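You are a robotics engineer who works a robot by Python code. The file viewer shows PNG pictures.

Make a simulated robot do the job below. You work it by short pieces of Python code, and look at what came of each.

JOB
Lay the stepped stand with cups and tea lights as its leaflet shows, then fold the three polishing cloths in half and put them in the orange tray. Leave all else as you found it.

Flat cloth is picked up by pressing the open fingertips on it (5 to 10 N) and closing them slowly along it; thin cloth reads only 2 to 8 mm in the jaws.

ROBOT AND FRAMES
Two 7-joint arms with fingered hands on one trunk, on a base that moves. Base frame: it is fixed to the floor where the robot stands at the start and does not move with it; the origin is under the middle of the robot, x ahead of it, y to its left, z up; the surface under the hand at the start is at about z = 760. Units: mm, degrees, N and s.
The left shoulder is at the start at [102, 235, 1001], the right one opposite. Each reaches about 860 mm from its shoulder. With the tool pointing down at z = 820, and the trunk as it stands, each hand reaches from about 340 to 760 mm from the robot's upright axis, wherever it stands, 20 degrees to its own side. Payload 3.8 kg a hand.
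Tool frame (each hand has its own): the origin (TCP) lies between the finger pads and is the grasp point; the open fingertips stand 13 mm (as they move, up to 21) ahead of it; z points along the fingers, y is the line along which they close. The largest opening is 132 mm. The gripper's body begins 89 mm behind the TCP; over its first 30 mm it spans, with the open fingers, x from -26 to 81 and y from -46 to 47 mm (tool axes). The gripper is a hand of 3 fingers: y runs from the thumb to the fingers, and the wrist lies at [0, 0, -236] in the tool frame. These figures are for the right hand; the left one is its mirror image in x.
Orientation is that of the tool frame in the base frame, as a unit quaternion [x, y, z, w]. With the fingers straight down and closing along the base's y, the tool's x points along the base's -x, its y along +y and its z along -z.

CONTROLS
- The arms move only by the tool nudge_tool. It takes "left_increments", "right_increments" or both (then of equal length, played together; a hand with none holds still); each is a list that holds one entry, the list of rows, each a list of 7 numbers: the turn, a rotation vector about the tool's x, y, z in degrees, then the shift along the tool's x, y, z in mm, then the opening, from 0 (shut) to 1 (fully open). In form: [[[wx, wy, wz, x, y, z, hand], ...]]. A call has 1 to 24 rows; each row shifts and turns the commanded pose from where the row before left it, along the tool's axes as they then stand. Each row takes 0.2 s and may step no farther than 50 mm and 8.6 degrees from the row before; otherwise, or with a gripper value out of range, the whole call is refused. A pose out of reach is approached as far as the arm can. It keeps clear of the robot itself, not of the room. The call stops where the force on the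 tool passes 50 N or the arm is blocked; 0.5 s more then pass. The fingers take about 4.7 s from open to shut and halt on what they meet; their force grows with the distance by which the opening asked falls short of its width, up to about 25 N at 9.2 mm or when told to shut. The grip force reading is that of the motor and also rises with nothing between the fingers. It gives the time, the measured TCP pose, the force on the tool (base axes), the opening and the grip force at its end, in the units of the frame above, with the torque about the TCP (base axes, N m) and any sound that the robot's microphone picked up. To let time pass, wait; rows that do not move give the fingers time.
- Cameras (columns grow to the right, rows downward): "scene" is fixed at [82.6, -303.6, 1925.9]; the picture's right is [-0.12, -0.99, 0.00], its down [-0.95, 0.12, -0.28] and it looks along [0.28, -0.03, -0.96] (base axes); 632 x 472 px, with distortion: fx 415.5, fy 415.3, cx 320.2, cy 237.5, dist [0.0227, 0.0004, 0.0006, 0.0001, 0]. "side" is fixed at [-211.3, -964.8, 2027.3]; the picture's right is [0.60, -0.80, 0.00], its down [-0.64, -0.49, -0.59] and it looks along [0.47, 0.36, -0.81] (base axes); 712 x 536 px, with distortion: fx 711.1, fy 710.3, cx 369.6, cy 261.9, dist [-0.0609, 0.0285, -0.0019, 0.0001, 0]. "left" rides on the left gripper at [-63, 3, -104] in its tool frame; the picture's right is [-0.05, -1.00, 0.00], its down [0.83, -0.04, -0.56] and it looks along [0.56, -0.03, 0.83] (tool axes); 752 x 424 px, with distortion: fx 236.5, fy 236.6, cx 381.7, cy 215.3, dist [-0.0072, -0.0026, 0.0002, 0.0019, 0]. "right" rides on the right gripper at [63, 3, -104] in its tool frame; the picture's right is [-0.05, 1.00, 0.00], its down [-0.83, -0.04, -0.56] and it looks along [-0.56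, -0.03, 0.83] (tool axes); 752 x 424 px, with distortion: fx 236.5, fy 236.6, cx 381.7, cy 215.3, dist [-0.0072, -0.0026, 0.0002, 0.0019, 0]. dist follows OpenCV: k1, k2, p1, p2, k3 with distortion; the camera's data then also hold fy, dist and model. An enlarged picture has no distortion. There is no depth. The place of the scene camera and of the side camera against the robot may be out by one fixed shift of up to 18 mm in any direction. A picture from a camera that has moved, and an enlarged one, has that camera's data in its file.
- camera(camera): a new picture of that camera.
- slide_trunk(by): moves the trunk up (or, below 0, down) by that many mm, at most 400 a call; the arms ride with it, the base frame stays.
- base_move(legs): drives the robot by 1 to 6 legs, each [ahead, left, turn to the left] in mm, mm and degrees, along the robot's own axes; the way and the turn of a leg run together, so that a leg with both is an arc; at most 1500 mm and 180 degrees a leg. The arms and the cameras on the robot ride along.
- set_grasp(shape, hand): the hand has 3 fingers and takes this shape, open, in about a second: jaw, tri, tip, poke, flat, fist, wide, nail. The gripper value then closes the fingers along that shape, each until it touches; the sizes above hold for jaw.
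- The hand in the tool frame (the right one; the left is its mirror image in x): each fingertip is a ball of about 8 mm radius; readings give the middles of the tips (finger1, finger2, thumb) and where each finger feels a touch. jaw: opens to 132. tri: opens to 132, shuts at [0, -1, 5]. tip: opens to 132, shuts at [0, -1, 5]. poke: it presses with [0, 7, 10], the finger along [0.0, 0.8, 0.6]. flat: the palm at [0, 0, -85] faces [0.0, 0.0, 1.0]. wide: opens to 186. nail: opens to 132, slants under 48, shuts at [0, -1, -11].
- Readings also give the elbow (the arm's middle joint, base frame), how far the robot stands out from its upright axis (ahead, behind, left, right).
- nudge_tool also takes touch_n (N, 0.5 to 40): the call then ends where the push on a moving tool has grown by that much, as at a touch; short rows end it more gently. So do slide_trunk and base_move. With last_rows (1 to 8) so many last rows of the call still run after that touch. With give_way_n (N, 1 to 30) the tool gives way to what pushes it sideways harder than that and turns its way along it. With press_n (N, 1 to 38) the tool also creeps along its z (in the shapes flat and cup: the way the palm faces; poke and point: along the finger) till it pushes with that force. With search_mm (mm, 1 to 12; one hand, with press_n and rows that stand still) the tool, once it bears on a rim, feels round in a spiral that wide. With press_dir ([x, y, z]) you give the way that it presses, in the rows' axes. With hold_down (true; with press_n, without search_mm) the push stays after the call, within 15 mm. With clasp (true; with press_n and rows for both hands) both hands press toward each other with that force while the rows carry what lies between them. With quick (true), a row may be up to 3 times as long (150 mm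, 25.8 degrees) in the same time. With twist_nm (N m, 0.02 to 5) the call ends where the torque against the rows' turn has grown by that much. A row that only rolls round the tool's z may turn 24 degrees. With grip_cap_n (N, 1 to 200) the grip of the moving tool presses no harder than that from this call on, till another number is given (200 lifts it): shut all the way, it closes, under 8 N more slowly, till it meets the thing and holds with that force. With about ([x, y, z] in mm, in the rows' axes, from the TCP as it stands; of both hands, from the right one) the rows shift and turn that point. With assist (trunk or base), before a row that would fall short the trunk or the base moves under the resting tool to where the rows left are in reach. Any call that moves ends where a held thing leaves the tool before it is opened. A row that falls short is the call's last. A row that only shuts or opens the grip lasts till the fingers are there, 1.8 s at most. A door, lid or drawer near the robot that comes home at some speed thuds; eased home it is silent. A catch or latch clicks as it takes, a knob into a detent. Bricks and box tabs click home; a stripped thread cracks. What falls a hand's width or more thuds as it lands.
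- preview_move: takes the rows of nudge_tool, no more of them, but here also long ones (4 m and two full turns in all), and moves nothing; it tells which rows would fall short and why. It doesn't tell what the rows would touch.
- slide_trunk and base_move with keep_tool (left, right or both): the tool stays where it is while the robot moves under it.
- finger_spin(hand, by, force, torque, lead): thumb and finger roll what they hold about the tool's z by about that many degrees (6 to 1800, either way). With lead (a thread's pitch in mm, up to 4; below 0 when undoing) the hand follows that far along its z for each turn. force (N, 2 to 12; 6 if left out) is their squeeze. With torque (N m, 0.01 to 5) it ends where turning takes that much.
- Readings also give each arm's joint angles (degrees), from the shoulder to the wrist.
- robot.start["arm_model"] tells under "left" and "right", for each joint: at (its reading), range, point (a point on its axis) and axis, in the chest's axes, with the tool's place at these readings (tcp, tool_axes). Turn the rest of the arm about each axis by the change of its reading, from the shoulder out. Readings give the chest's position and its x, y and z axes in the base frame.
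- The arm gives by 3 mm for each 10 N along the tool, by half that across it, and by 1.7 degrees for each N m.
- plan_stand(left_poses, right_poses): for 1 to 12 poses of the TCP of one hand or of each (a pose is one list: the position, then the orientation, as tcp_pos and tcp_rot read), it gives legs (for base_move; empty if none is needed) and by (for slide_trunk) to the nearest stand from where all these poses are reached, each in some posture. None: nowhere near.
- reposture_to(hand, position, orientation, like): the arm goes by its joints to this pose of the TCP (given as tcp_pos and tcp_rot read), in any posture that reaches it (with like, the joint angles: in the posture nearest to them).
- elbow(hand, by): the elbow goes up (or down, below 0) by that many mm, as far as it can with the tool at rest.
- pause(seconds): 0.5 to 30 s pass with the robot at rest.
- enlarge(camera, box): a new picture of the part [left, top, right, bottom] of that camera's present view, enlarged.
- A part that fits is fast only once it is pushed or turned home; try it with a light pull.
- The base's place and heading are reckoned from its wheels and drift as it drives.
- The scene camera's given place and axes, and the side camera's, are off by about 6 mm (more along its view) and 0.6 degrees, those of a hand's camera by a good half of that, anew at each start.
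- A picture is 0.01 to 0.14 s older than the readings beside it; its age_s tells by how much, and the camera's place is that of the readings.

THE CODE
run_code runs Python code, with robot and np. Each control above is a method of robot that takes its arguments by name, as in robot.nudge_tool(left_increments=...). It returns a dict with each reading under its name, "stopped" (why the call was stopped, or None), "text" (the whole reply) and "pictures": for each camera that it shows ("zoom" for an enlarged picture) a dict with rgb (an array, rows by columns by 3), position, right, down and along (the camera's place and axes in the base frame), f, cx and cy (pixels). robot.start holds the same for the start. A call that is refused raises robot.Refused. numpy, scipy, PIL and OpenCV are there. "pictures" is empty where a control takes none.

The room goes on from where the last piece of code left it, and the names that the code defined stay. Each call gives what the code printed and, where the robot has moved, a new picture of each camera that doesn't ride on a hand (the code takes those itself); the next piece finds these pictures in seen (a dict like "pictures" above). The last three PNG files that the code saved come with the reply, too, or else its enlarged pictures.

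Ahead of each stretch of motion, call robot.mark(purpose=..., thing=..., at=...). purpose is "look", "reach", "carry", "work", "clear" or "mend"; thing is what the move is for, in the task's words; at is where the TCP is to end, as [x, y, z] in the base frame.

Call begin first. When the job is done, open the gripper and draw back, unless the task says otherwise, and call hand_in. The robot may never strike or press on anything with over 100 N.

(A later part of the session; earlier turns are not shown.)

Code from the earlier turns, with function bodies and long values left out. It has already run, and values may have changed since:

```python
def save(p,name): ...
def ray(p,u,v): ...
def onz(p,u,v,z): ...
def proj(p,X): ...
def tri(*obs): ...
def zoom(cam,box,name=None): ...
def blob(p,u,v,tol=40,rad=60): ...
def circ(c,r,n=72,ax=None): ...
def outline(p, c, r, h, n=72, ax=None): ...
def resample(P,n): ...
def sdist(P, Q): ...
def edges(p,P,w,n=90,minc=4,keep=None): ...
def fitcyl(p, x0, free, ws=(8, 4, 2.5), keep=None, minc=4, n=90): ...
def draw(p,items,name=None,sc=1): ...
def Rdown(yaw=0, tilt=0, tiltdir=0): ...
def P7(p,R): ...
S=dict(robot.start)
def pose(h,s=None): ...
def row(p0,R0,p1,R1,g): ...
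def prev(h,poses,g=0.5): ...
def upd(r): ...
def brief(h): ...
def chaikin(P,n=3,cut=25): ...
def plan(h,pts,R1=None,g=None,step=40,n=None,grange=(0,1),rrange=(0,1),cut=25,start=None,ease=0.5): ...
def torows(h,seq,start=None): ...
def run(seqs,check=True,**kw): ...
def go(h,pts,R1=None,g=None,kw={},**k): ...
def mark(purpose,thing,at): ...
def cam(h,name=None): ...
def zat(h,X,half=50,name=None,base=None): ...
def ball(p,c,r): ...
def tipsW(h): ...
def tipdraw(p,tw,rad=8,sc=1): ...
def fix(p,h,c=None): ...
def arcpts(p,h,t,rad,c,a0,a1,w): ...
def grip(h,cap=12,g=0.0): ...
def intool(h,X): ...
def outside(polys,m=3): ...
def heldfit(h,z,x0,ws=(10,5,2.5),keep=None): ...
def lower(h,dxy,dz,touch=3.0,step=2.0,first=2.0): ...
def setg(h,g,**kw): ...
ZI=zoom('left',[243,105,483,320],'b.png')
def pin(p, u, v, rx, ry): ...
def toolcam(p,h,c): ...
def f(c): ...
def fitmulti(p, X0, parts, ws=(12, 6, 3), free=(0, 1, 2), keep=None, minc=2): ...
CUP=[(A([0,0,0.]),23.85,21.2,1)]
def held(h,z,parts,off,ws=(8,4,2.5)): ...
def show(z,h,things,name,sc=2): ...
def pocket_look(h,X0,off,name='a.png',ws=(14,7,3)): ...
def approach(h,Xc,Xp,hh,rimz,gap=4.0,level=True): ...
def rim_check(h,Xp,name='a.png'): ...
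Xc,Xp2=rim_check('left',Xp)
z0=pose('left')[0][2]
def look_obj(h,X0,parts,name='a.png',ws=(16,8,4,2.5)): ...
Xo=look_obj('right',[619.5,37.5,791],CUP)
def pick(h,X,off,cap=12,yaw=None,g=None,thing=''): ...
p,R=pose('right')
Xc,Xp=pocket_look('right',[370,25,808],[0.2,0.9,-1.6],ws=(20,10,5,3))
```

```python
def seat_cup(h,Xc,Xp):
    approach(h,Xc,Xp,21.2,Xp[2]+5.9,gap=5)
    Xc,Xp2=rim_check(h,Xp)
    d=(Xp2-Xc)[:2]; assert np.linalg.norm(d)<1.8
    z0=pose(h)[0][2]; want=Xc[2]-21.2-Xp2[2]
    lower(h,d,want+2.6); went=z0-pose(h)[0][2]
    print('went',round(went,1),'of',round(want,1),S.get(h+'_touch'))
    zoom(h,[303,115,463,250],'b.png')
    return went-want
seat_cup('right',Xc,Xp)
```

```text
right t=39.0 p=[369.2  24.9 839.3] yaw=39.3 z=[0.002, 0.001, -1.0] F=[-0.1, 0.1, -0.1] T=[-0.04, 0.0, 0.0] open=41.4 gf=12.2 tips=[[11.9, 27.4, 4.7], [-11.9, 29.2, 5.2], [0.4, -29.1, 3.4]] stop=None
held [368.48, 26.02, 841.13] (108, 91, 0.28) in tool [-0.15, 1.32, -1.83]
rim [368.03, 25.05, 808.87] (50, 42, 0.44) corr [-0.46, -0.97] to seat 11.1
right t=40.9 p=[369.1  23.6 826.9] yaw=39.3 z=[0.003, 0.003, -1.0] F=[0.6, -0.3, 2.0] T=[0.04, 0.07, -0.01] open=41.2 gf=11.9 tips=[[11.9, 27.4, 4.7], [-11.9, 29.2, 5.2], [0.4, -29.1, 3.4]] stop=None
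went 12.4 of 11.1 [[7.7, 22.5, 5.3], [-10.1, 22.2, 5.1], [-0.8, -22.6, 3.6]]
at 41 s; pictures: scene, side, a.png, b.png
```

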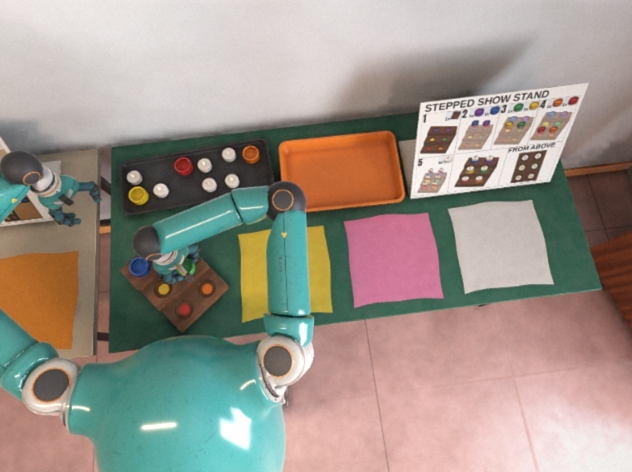

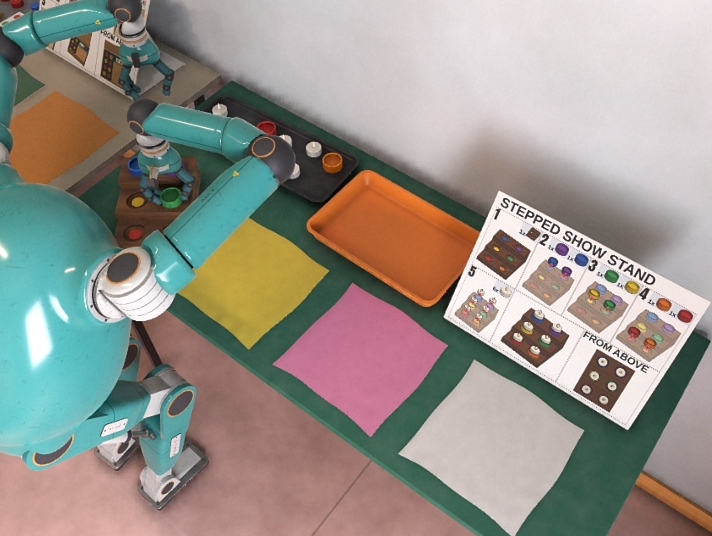

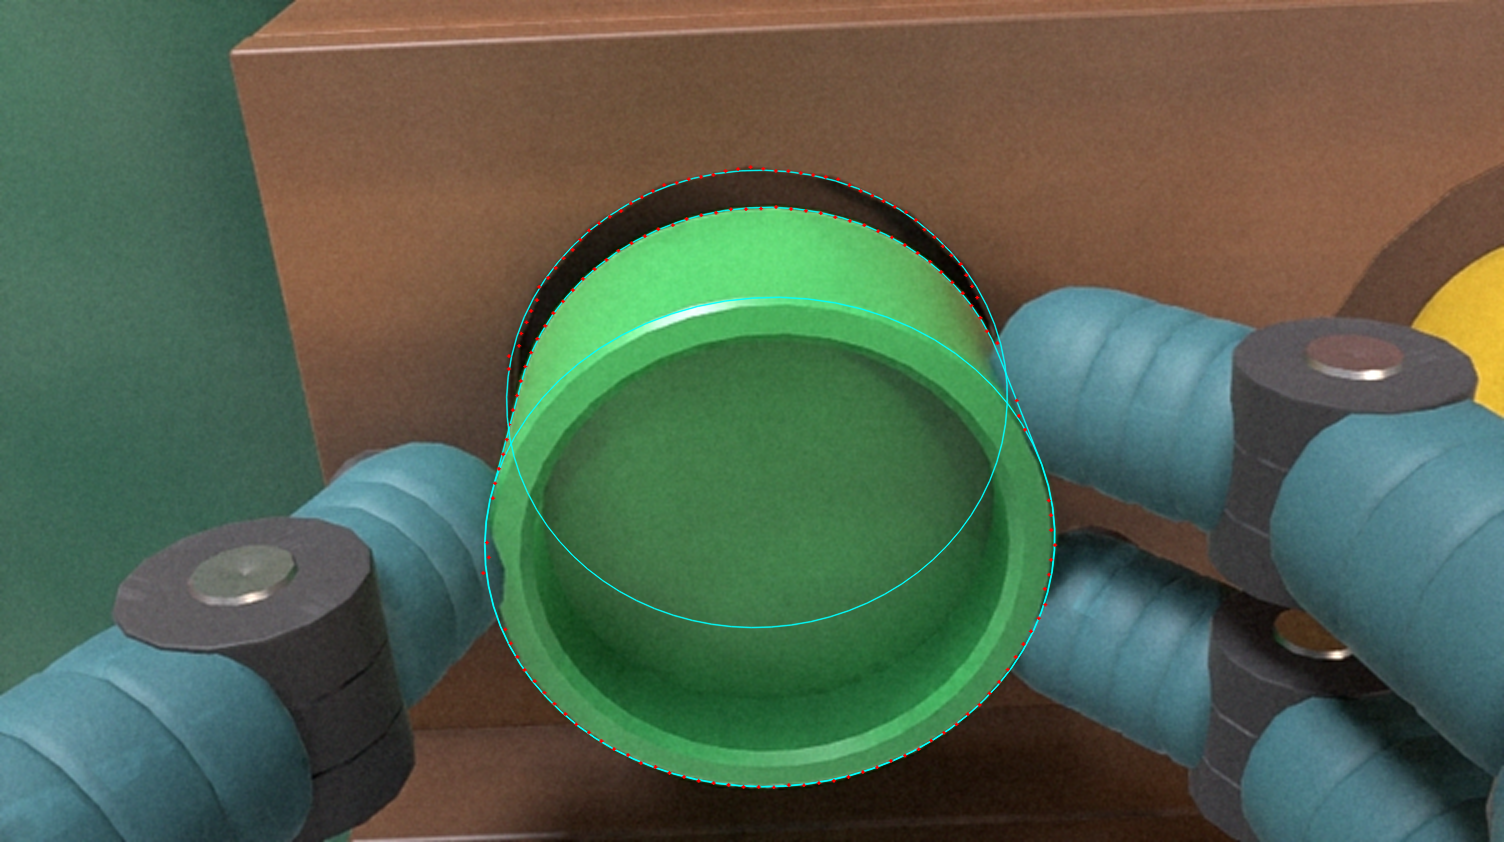

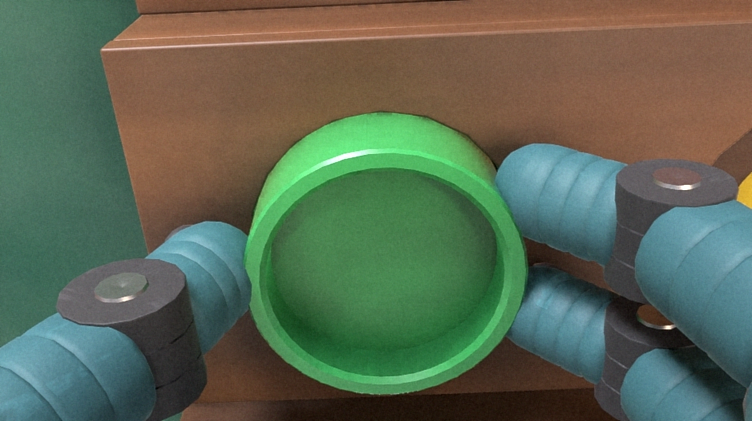

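```python
zf=fix(ZI,'left')
print([onz(zf,*uv,781).round(0).tolist() for uv in [(55,15),(17,145),(35,190),(250,315),(520,5),(740,205)]])
mark('clear','green cup',[703,-172,838])
setg('right',56/132)
p,R=pose('right')
go('right',[p+[0,0,62],[690,-165,868],[703,-172,838]],Rdown(45),step=42,cut=18,rrange=(0.2,1))
mark('reach','yellow cup',[613.5,166,835])
go('left',[[606,175,866],[613.5,166,835]],Rdown(45),step=32)
Xo=look_obj('left',[613.5,166,791],CUP)
```

```text
[[635.0, 211.0, 781.0], [580.0, 206.0, 781.0], [564.0, 195.0, 781.0], [560.0, 96.0, 781.0], [736.0, 104.0, 781.0], [747.0, -19.0, 781.0]]
right t=42.1 p=[369.1  23.5 826.2] yaw=39.3 z=[0.002, 0.001, -1.0] F=[0.1, -0.1, 0.0] T=[0.02, 0.02, -0.01] open=55.2 gf=0.1 tips=[[11.4, 35.7, 5.3], [-11.6, 36.2, 5.8], [0.0, -37.5, 3.5]] stop=None
right t=45.4 p=[ 702.3 -172.4  837.3] yaw=44.7 z=[-0.003, -0.003, -1.0] F=[0.2, 0.2, 0.1] T=[-0.05, 0.03, 0.0] open=55.7 gf=0.0 tips=[[11.4, 35.7, 5.3], [-11.6, 36.2, 5.8], [0.0, -37.5, 3.5]] stop=None
left t=47.1 p=[613.5 165.3 835. ] yaw=44.7 z=[-0.001, 0.002, -1.0] F=[0.5, 0.1, 0.3] T=[-0.01, 0.07, -0.01] open=55.4 gf=0.0 tips=[[-11.7, 36.7, 4.7], [12.4, 35.9, 5.1], [0.5, -37.3, 4.3]] stop=None
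obj [611.94, 167.04, 791.11] (119, 118, 0.25)
at 47 s; pictures: scene, side, a.png
```

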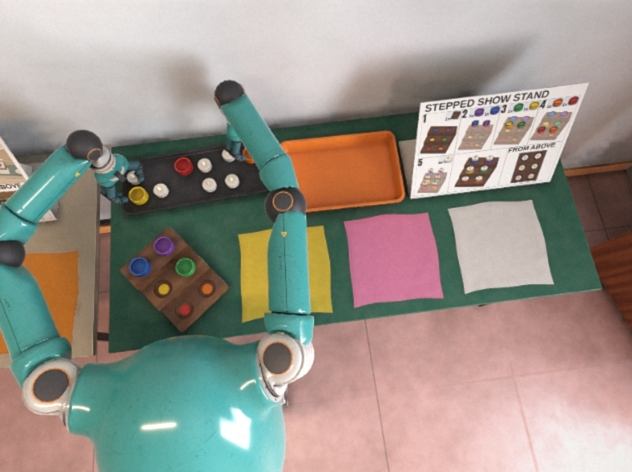

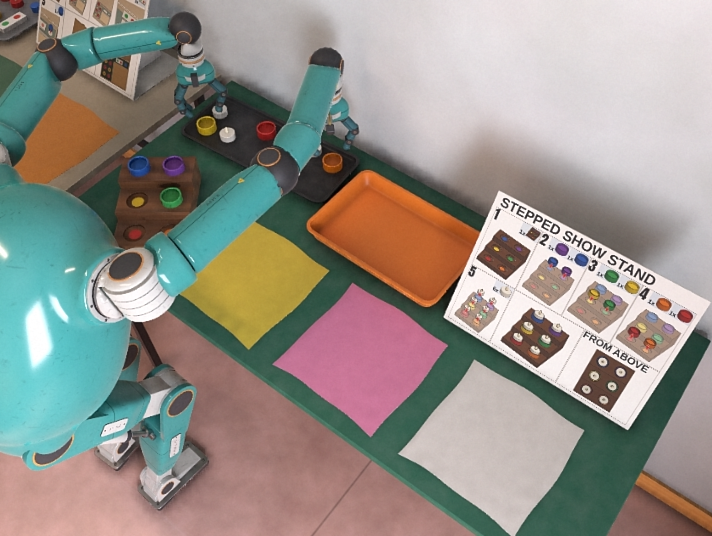

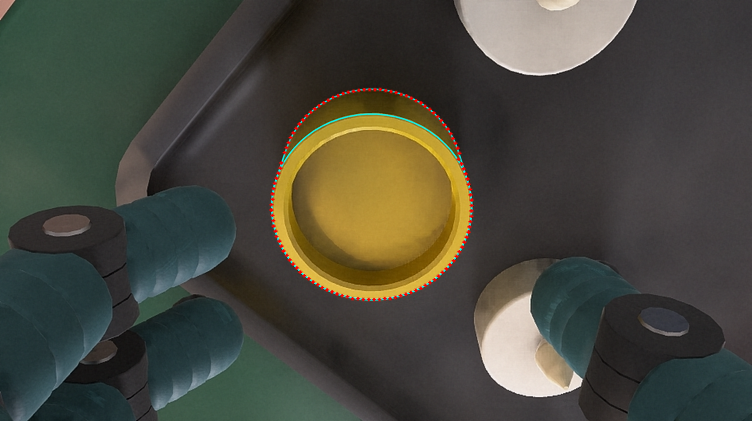

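```python
pick('left',Xo,[-1.0,1.0,-1.0],yaw=58)
assert 37<S['left_opening']<44
p,R=pose('left')
mark('carry','yellow cup',[319,94,828])
r=go('left',[p+[0,0,60],[500,150,900],[345,104,897],[316,91,880]],Rdown(39),step=40,rrange=(0.1,1))
Xc,Xp=pocket_look('left',[319,95,807.5],[-1.2,1.1,-1.0],ws=(24,12,5,3))
```

```text
left t=48.6 p=[612.8 166.3 790.4] yaw=57.8 z=[0.007, 0.004, -1.0] F=[-0.1, -0.2, 0.6] T=[0.04, -0.02, 0.0] open=55.4 gf=0.1 tips=[[-11.7, 36.7, 4.7], [12.4, 35.9, 5.1], [0.5, -37.3, 4.3]] stop=None
left t=50.0 p=[612.8 166.4 790. ] yaw=57.8 z=[0.007, 0.004, -1.0] F=[0.0, -0.1, 0.3] T=[0.02, -0.01, 0.0] open=41.2 gf=12.1 tips=[[-12.0, 27.6, 4.1], [11.8, 29.3, 4.6], [-0.1, -29.1, 4.1]] stop=None
touch [[-10.1, 22.6, 5.3], [8.6, 23.8, 5.0], [1.5, -21.4, 4.2]]
left t=52.9 p=[316.4  89.9 881.6] yaw=39.6 z=[0.003, -0.001, -1.0] F=[0.1, 0.3, -0.4] T=[-0.05, 0.0, 0.0] open=41.2 gf=12.0 tips=[[-12.0, 27.6, 4.1], [11.8, 29.3, 4.6], [0.1, -27.9, 3.6]] stop=None
held [316.6, 91.0, 882.61] (109, 96, 0.24) in tool [-0.86, 0.72, -1.01]
dot [319.   95.3 806.4] (64, 64, 0.02)
pocket [319.0, 95.23, 806.28] (136, 123, 0.22)
at 53 s; pictures: scene, side, a.png
```

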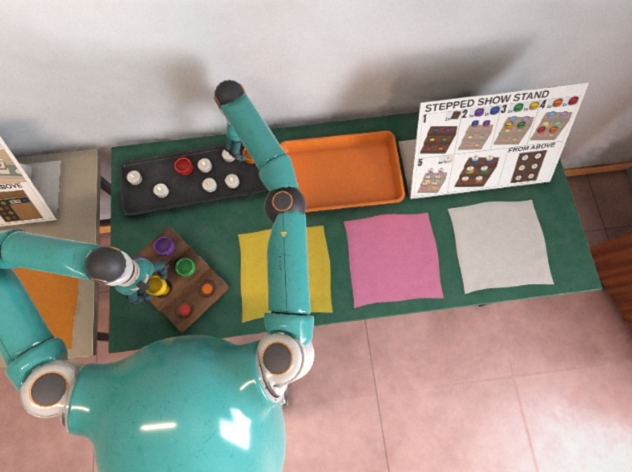

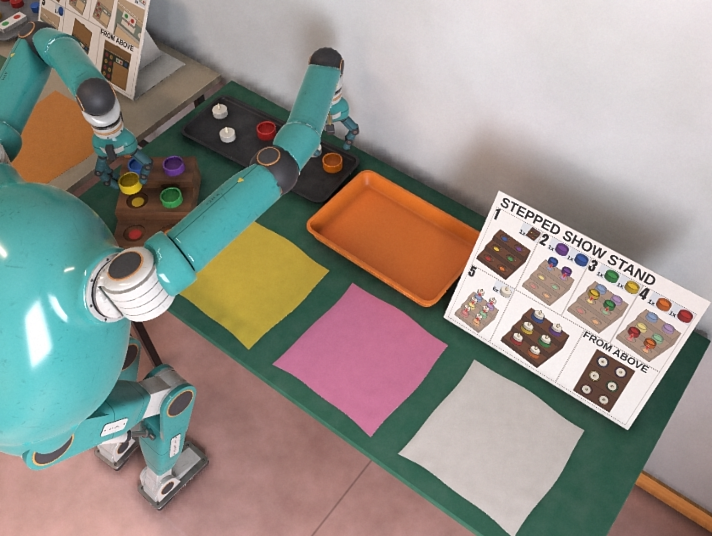

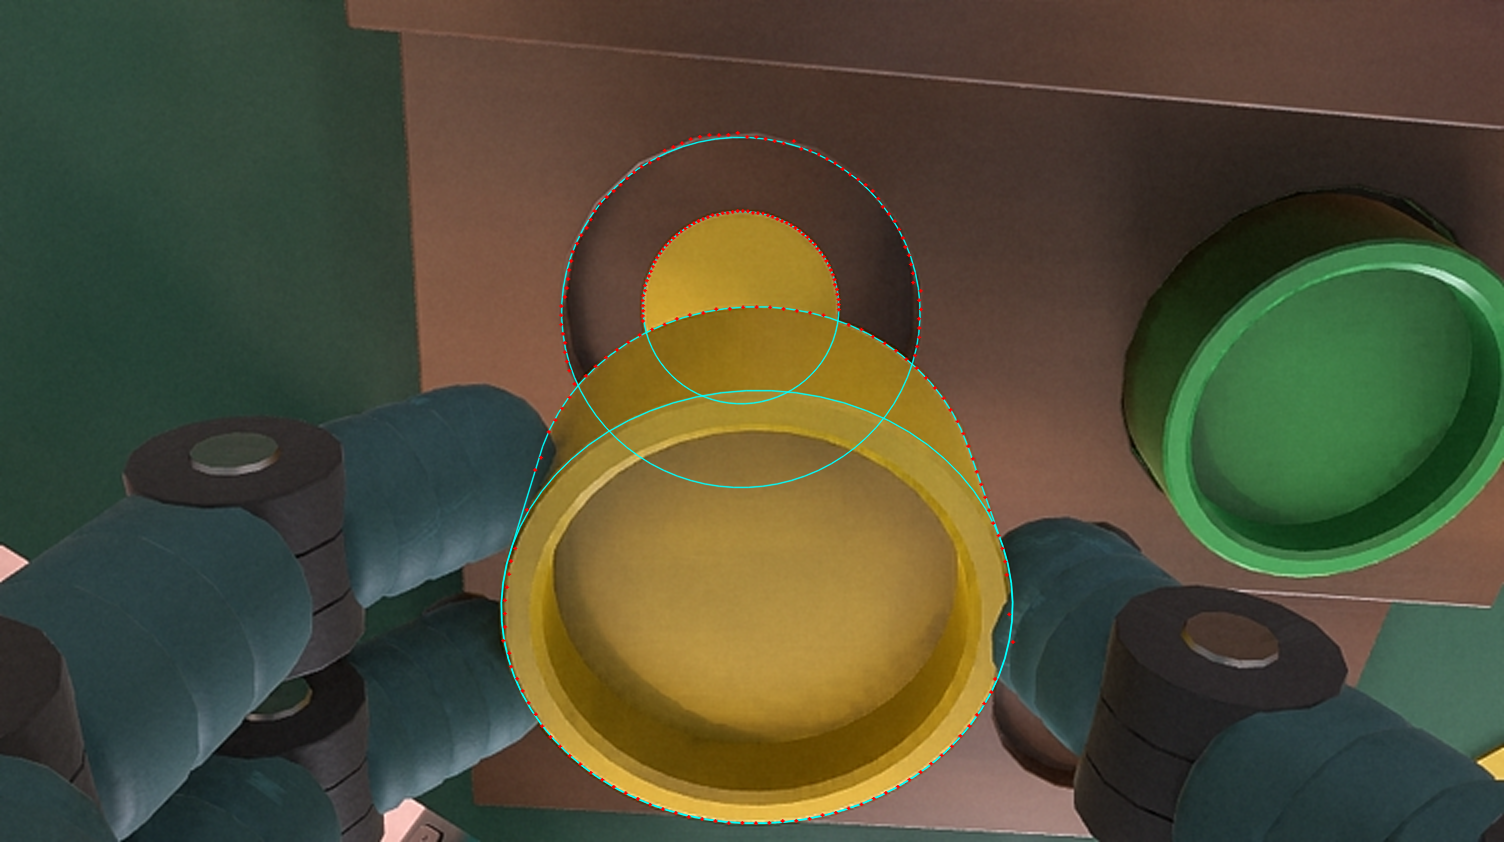

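```python
print(seat_cup('left',Xc,Xp))
```

```text
left t=54.2 p=[318.3  93.5 836.7] yaw=39.5 z=[-0.008, -0.001, -1.0] F=[0.2, 0.1, -0.3] T=[-0.01, 0.03, 0.0] open=41.2 gf=11.9 tips=[[-12.0, 27.6, 4.1], [11.8, 29.3, 4.6], [0.1, -27.9, 3.6]] stop=None
held [318.2, 94.91, 837.83] (105, 95, 0.2) in tool [-0.81, 1.16, -1.13]
rim [319.46, 94.92, 806.28] (42, 39, 0.26) corr [1.26, 0.01] to seat 10.3
left t=56.4 p=[319.9  93.1 826. ] yaw=39.5 z=[-0.008, -0.001, -1.0] F=[0.3, 0.1, 1.8] T=[0.05, 0.06, -0.01] open=41.2 gf=12.3 tips=[[-12.0, 27.6, 4.1], [11.8, 29.3, 4.6], [0.1, -27.9, 3.6]] stop=stopped in row 7 (left hand): the force on the tool changed by as much as was asked; the commanded pose now lies on the row's line, as far along as the tool got
went 10.7 of 10.3 [[-9.8, 22.8, 5.5], [9.3, 23.7, 5.3], [0.3, -22.2, 4.0]]
0.3572225955141448
at 56 s; pictures: scene, side, a.png, b.png
```

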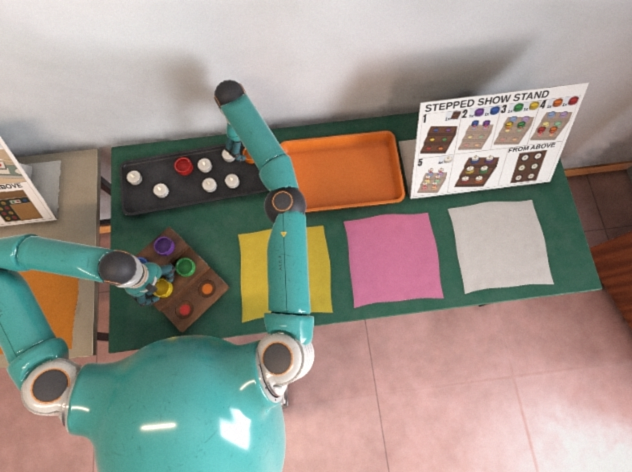

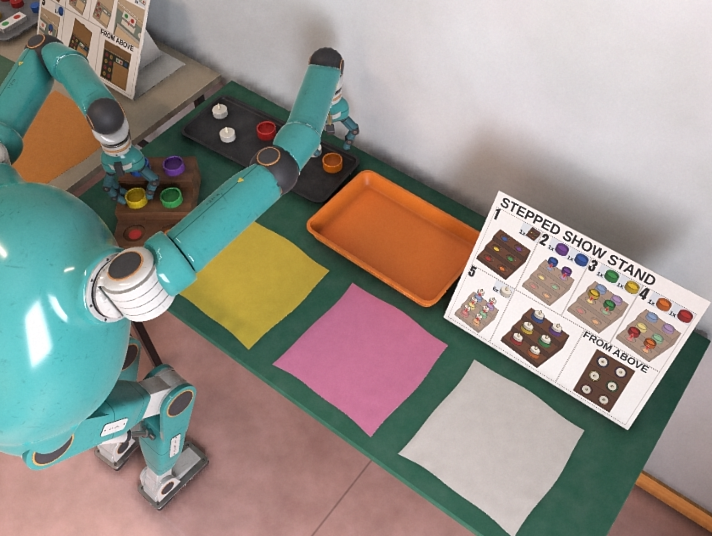

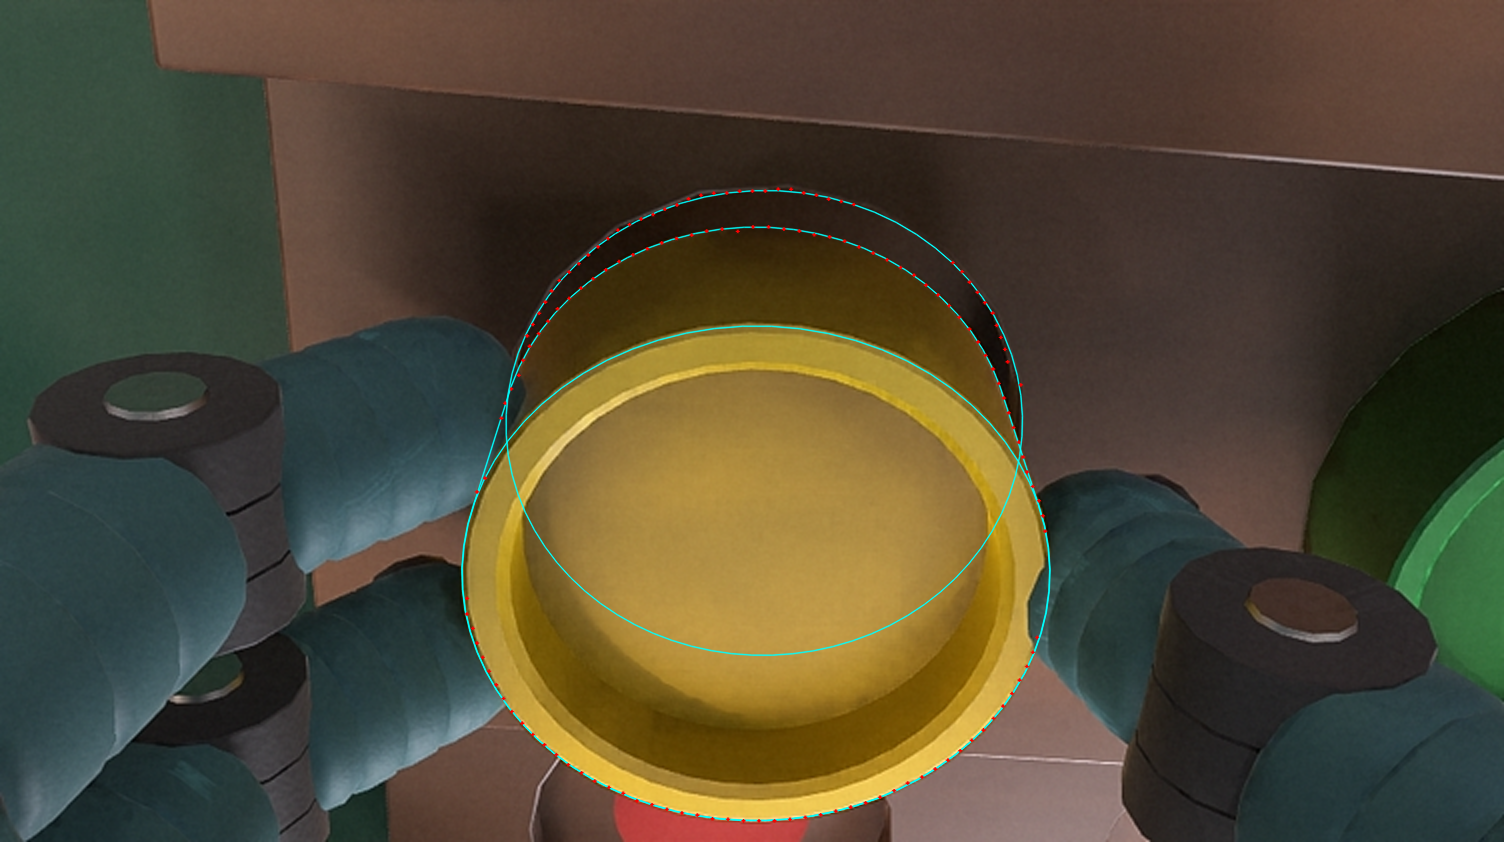

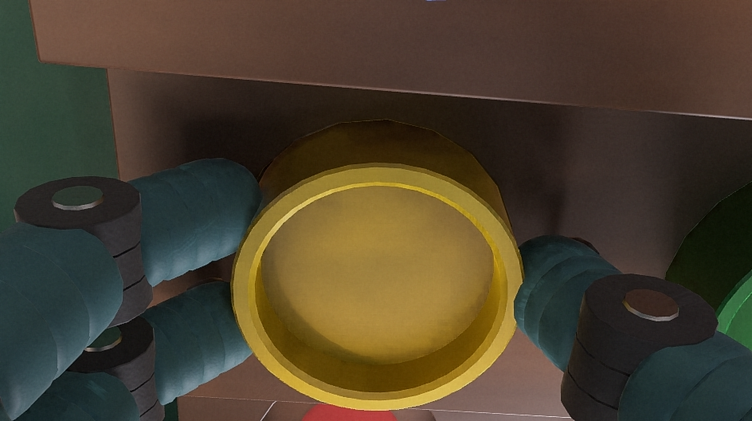

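```python
mark('clear','yellow cup',[690,32,835])
setg('left',56/132)
p,R=pose('left')
go('left',[p+[0,0,68],[520,62,893],[680,34,858],[690,32,835]],Rdown(39),step=42,cut=16,rrange=(0.2,1))
Xo=look_obj('right',[703,-172,792],CUP)
print(S['left_joint angles'],S['right_joint angles'])
```

```text
left t=57.5 p=[319.9  93.1 825.6] yaw=39.5 z=[-0.008, -0.003, -1.0] F=[0.1, -0.2, 0.0] T=[0.04, 0.01, -0.01] open=55.2 gf=0.2 tips=[[-13.0, 35.1, 5.6], [11.6, 34.6, 5.1], [0.6, -37.1, 4.4]] stop=None
left t=61.0 p=[689.1  32.5 835.9] yaw=38.6 z=[0.003, 0.003, -1.0] F=[-0.1, 0.2, 0.1] T=[-0.03, -0.03, -0.01] open=55.4 gf=0.1 tips=[[-12.2, 35.1, 4.7], [12.5, 36.2, 5.1], [0.6, -37.1, 4.4]] stop=None
obj [703.44, -172.2, 791.78] (120, 119, 0.24)
[130.0, 13.8, -69.2, 9.6, -95.2, 96.1, -27.3] [125.6, 39.5, -79.6, 36.8, 96.0, -94.5, -109.7]
at 61 s; pictures: scene, side, a.png
```

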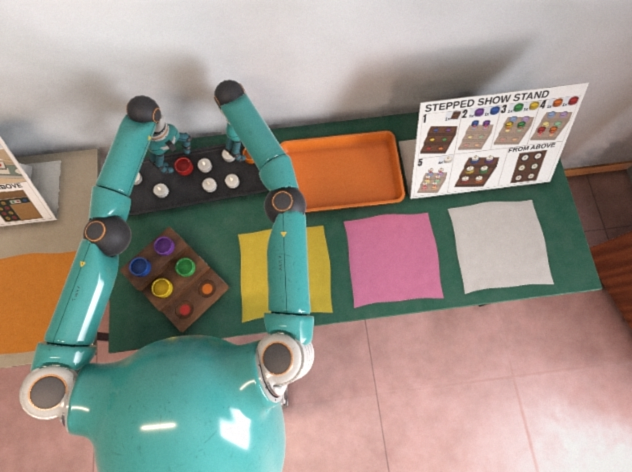

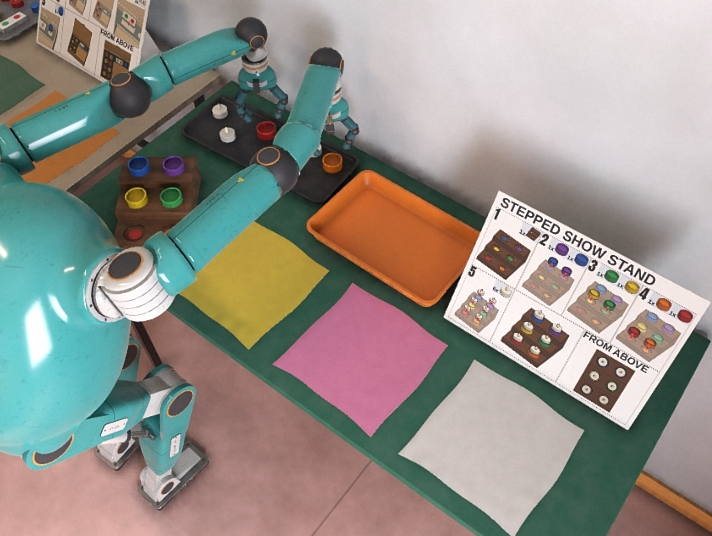

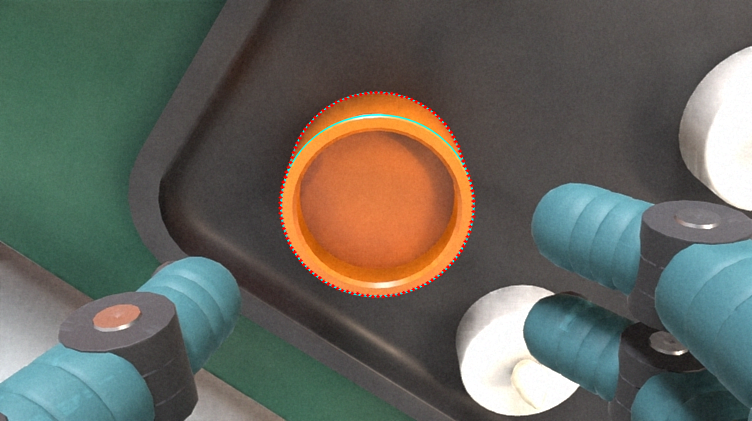

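```python
mark('reach','orange cup',[703.5,-172.5,790])
pick('right',Xo,[0.0,1.0,-1.5])
assert 37<S['right_opening']<44
p,R=pose('right')
mark('carry','orange cup',[310,-21,803])
r=go('right',[p+[0,0,56],[480,-95,872],[316,-17,858]],Rdown(39),step=42)
Xc,Xp=pocket_look('right',[309.5,-21,783.5],[0.0,1.2,-1.6],ws=(24,12,5,3))
print(S['right_joint angles'],S['right_elbow'],S['chest position'])
```

```text
right t=62.3 p=[ 703.7 -173.4  790.3] yaw=44.7 z=[-0.0, -0.004, -1.0] F=[0.1, 0.2, 0.1] T=[-0.02, 0.02, -0.01] open=55.7 gf=0.0 tips=[[11.4, 35.7, 5.3], [-11.6, 36.2, 5.8], [0.0, -37.5, 3.5]] stop=None
right t=63.7 p=[ 703.7 -173.7  790.3] yaw=44.7 z=[-0.0, -0.004, -1.0] F=[0.0, 0.2, 0.3] T=[-0.03, -0.01, 0.0] open=41.2 gf=12.5 tips=[[11.5, 26.6, 4.5], [-12.3, 28.9, 5.2], [-0.7, -28.7, 3.3]] stop=None
touch [[8.7, 21.8, 5.5], [-10.0, 24.1, 5.0], [-1.0, -22.7, 4.1]]
right t=67.0 p=[315.7 -17.5 858.6] yaw=39.0 z=[-0.001, 0.008, -1.0] F=[-0.1, 0.3, 0.0] T=[-0.06, -0.03, 0.0] open=40.6 gf=12.1 tips=[[11.5, 26.6, 4.5], [-12.9, 28.9, 5.7], [-0.7, -28.7, 3.3]] stop=None
held [315.62, -16.39, 859.92] (103, 99, 0.26) in tool [-0.65, 0.92, -1.31]
dot [310.  -20.8 783. ] (71, 71, 0.01)
pocket [309.88, -20.98, 783.76] (142, 130, 0.36)
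[134.2, 48.0, -73.3, 130.6, 108.1, -85.9, -16.7] [403.0, -306.0, 1105.1] [55.2, -0.1, 1001.0]
at 67 s; pictures: scene, side, a.png
```

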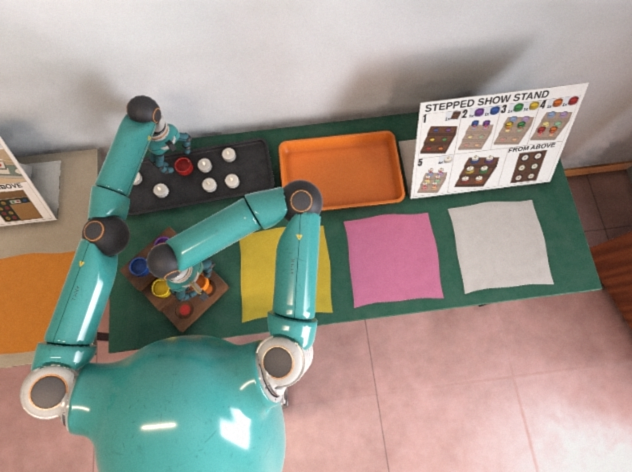

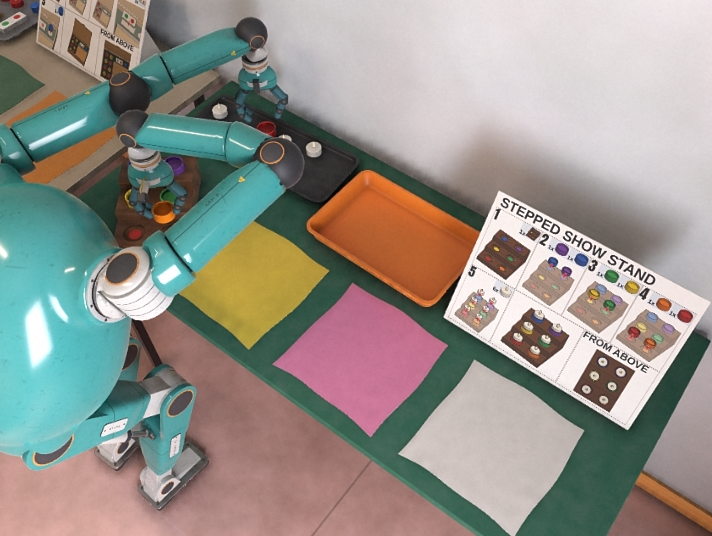

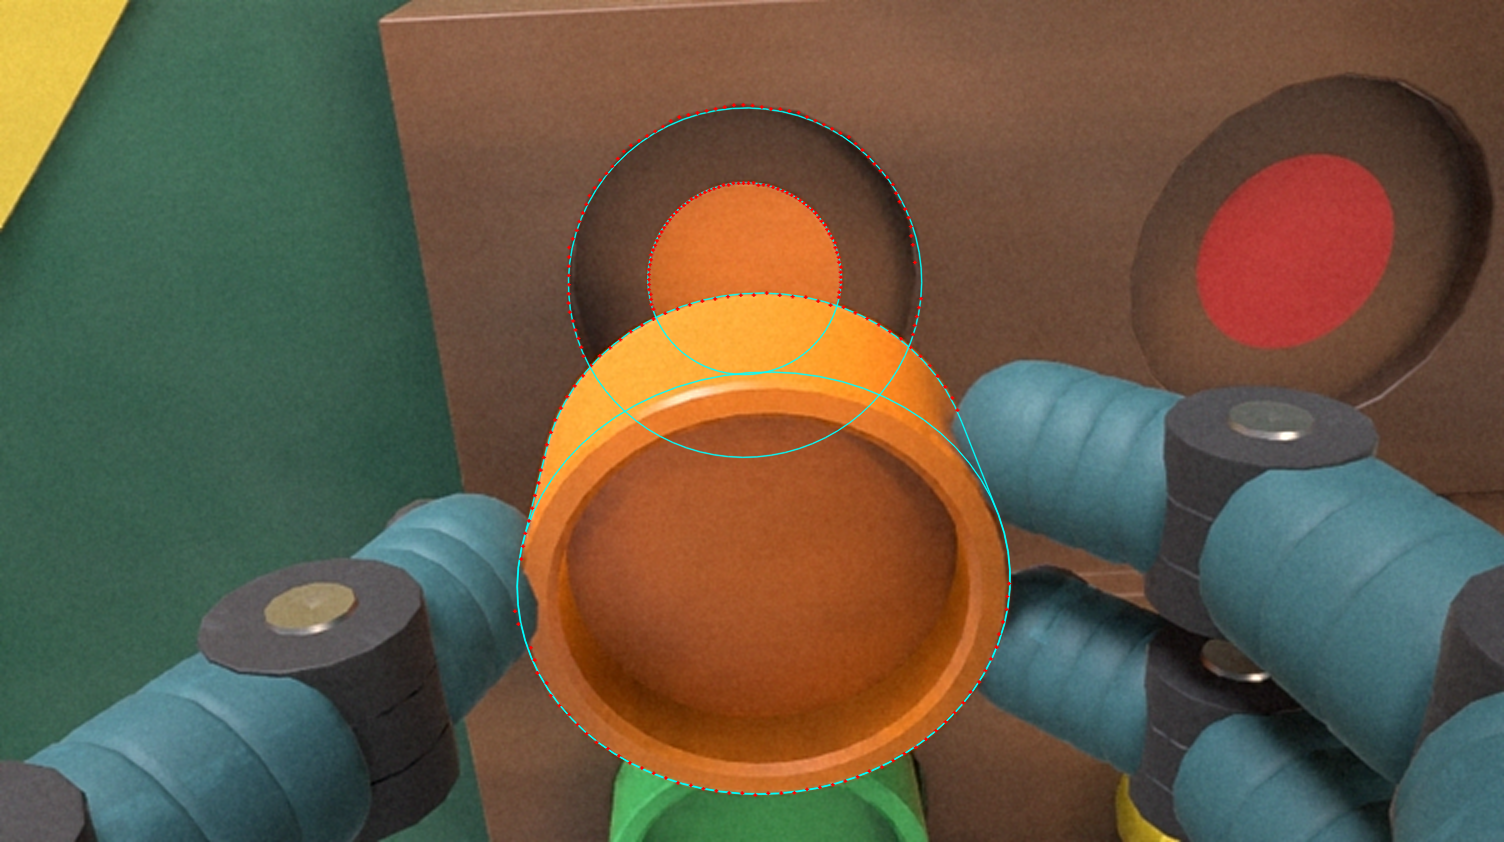

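```python
print(seat_cup('right',Xc,Xp))
```

```text
right t=68.3 p=[310.7 -21.7 815. ] yaw=39.0 z=[-0.002, -0.001, -1.0] F=[0.0, 0.0, 0.0] T=[0.0, 0.0, -0.01] open=40.6 gf=12.5 tips=[[11.5, 26.6, 4.5], [-12.9, 28.9, 5.7], [-0.7, -28.7, 3.3]] stop=None
held [310.45, -20.8, 816.13] (105, 95, 0.33) in tool [-0.37, 0.85, -1.13]
rim [309.18, -21.47, 783.76] (51, 44, 0.51) corr [-1.28, -0.67] to seat 11.2
right t=70.4 p=[309.7 -22.6 804.1] yaw=39.0 z=[-0.002, -0.001, -1.0] F=[-0.2, -0.1, -0.4] T=[0.02, -0.03, -0.01] open=40.3 gf=9.9 tips=[[11.5, 26.6, 4.5], [-12.6, 29.5, 5.3], [-0.7, -28.7, 3.3]] stop=stopped in row 7 (right hand): the force on the tool changed by as much as was asked; the commanded pose now lies on the row's line, as far along as the tool got
went 10.9 of 11.2 [[8.2, 22.0, 6.0], [-10.9, 23.1, 5.1], [-0.9, -22.8, 3.8]]
-0.27227530144818957
at 70 s; pictures: scene, side, a.png, b.png
```

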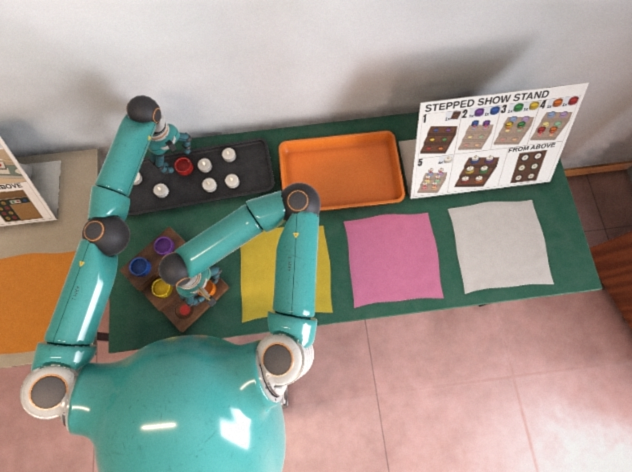

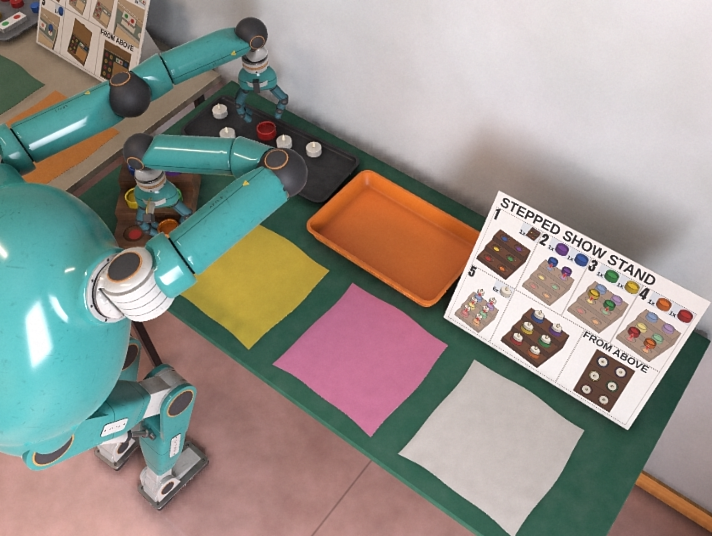

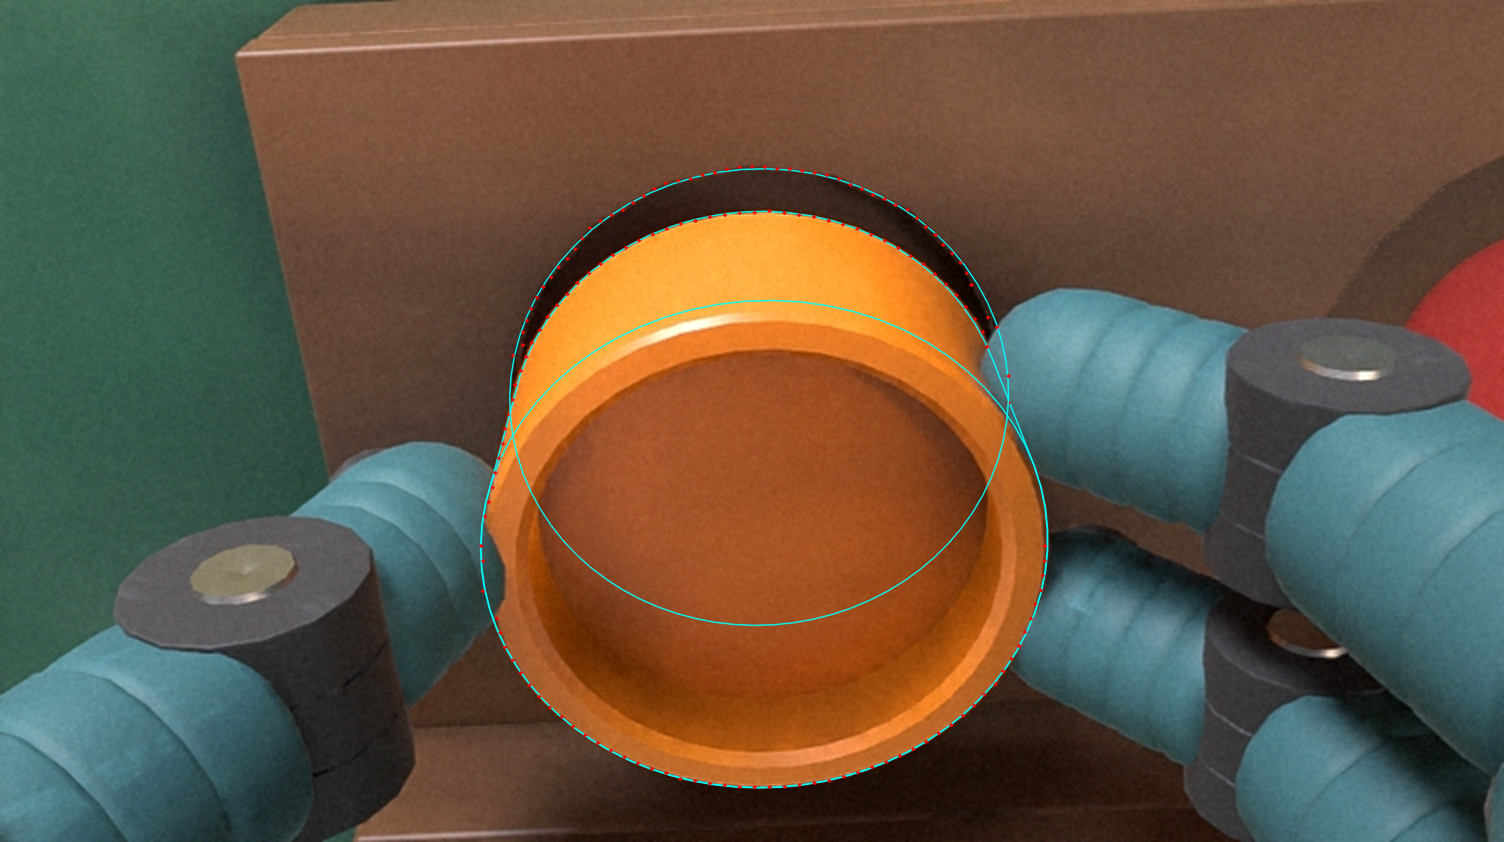

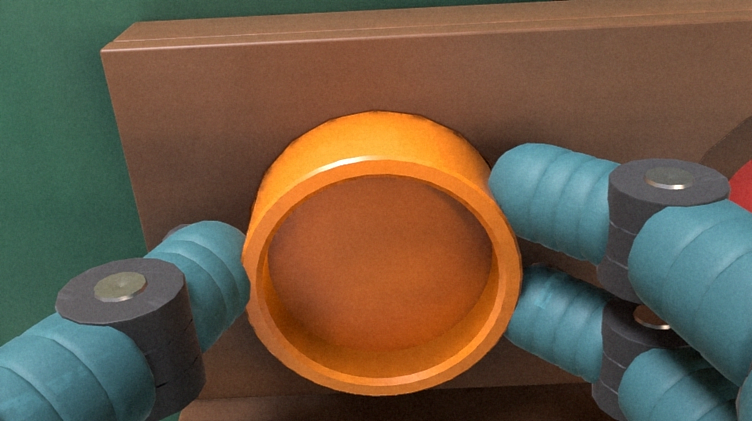

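```python
mark('clear','orange cup',[626,-108,832])
setg('right',56/132)
zoom('right',[303,115,463,250],'b.png')
p,R=pose('right')
go('right',[p+[0,0,62],[600,-104,868],[626,-108,832]],Rdown(39),g=48/132,grange=(0.4,0.6),step=42,cut=16)
Xo=look_obj('left',[690,32,791],CUP)
zoom('side',[105,140,215,250],'c.png');
```

```text
right t=71.5 p=[309.7 -22.5 804.3] yaw=39.0 z=[-0.003, 0.001, -1.0] F=[0.1, -0.1, 0.0] T=[0.01, 0.03, 0.0] open=54.6 gf=0.2 tips=[[12.5, 35.7, 5.8], [-11.3, 35.4, 4.4], [0.3, -37.7, 3.4]] stop=None
right t=74.4 p=[ 625.2 -107.8  833. ] yaw=39.2 z=[0.001, -0.002, -1.0] F=[-0.1, 0.2, 0.2] T=[-0.03, 0.0, 0.0] open=48.2 gf=0.1 tips=[[11.8, 31.9, 5.1], [-11.3, 32.1, 5.0], [0.2, -33.2, 3.9]] stop=None
obj [692.07, 30.29, 791.88] (119, 118, 0.24)
at 74 s; pictures: scene, side, b.png, a.png, c.png
```

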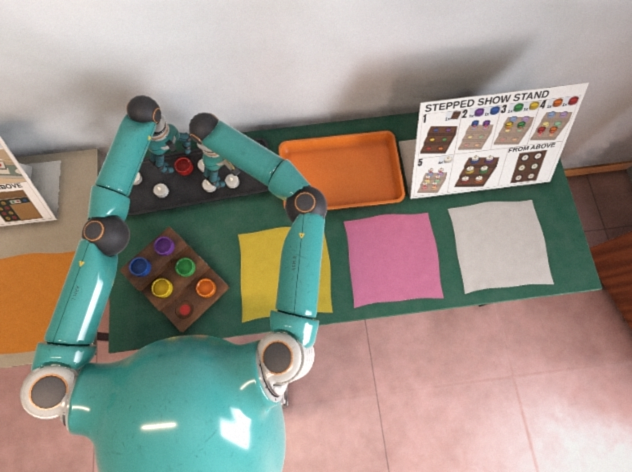

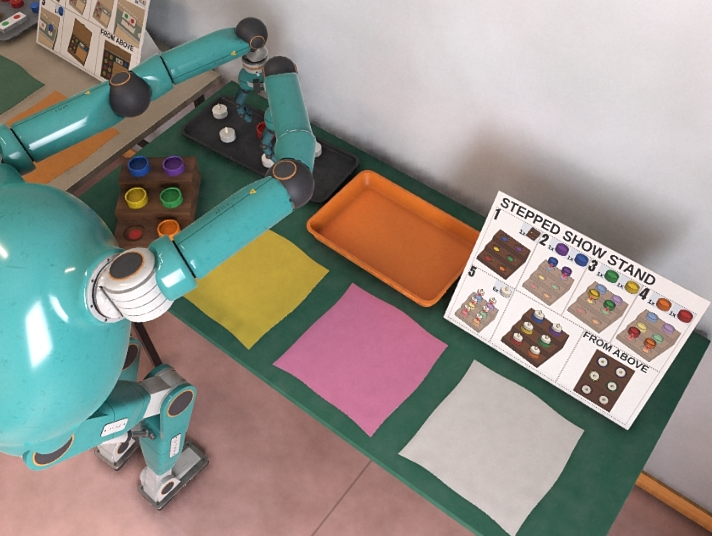

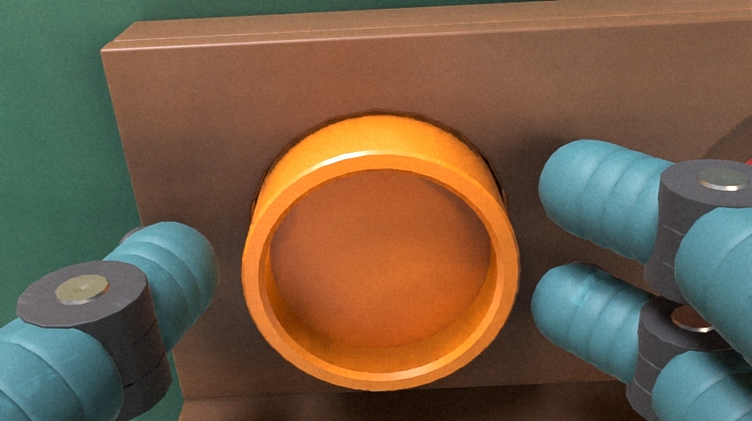

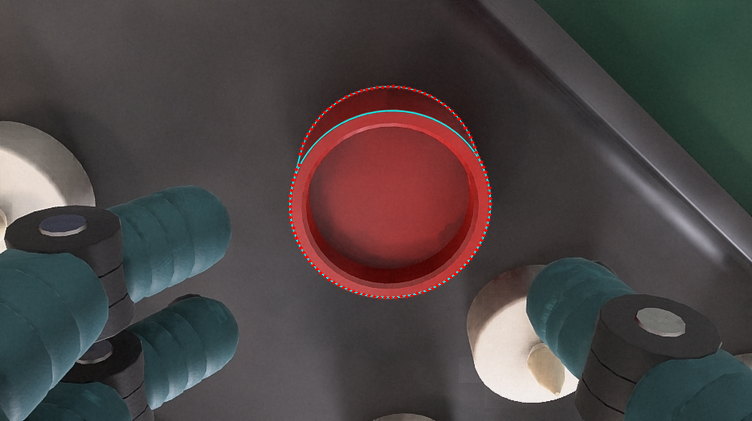

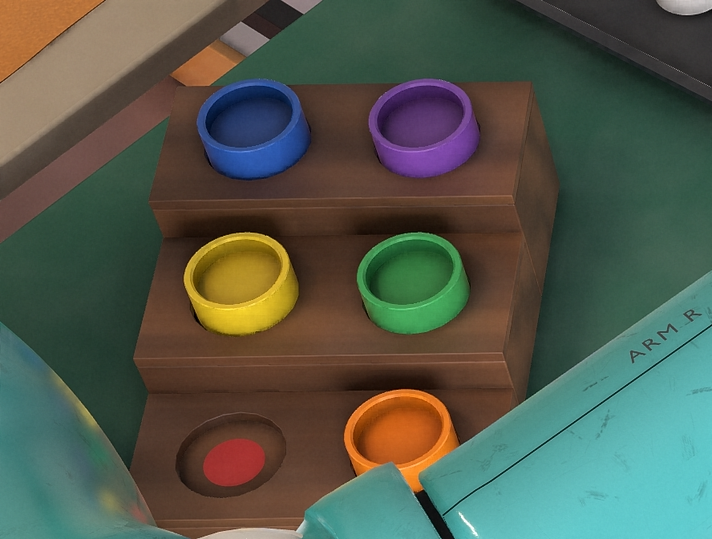

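```python
mark('reach','red cup',[692,29,791])
pick('left',Xo,[-1.0,1.0,-1.0])
assert 37<S['left_opening']<44
p,R=pose('left')
mark('carry','red cup',[261,49,802])
r=go('left',[p+[-2,2,50],[560,95,892],[345,85,892],[259,47,857]],Rdown(39),step=42)
Xc,Xp=pocket_look('left',[261,50,781.5],[-1.0,1.0,-1.0],ws=(24,12,5,3))
print(S['left_joint angles'],S['left_elbow'],S['chest position'])
```

```text
left t=75.9 p=[690.1  29.1 791.5] yaw=38.8 z=[0.002, 0.005, -1.0] F=[-0.2, 0.0, 0.1] T=[-0.01, -0.04, -0.01] open=55.4 gf=0.0 tips=[[-12.2, 35.1, 4.7], [12.5, 36.2, 5.1], [0.6, -37.1, 4.4]] stop=None
left t=77.4 p=[690.2  29.5 791.1] yaw=38.8 z=[0.001, 0.003, -1.0] F=[0.3, 0.1, 0.7] T=[-0.01, 0.04, 0.0] open=40.3 gf=12.2 tips=[[-12.3, 28.3, 4.6], [12.1, 28.2, 5.5], [-0.5, -28.5, 4.1]] stop=None
touch [[-9.2, 21.9, 4.2], [8.6, 21.9, 4.8], [0.4, -23.2, 4.3]]
left t=80.7 p=[260.5  46.3 857.3] yaw=39.3 z=[0.004, -0.001, -1.0] F=[0.3, -0.1, -0.1] T=[0.01, 0.04, -0.01] open=40.3 gf=11.9 tips=[[-12.3, 28.3, 4.6], [12.1, 28.2, 5.5], [-0.5, -28.5, 4.1]] stop=None
held [262.13, 48.0, 857.62] (106, 91, 0.22) in tool [-2.34, 0.28, -0.32]
dot [261.   50.1 781. ] (50, 50, 0.05)
pocket [261.06, 50.08, 780.97] (114, 102, 0.22)
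[129.6, 46.9, -64.5, 142.2, -70.6, 89.9, 74.6] [409.1, 304.9, 1084.8] [54.9, -0.2, 1001.4]
at 81 s; pictures: scene, side, a.png
```

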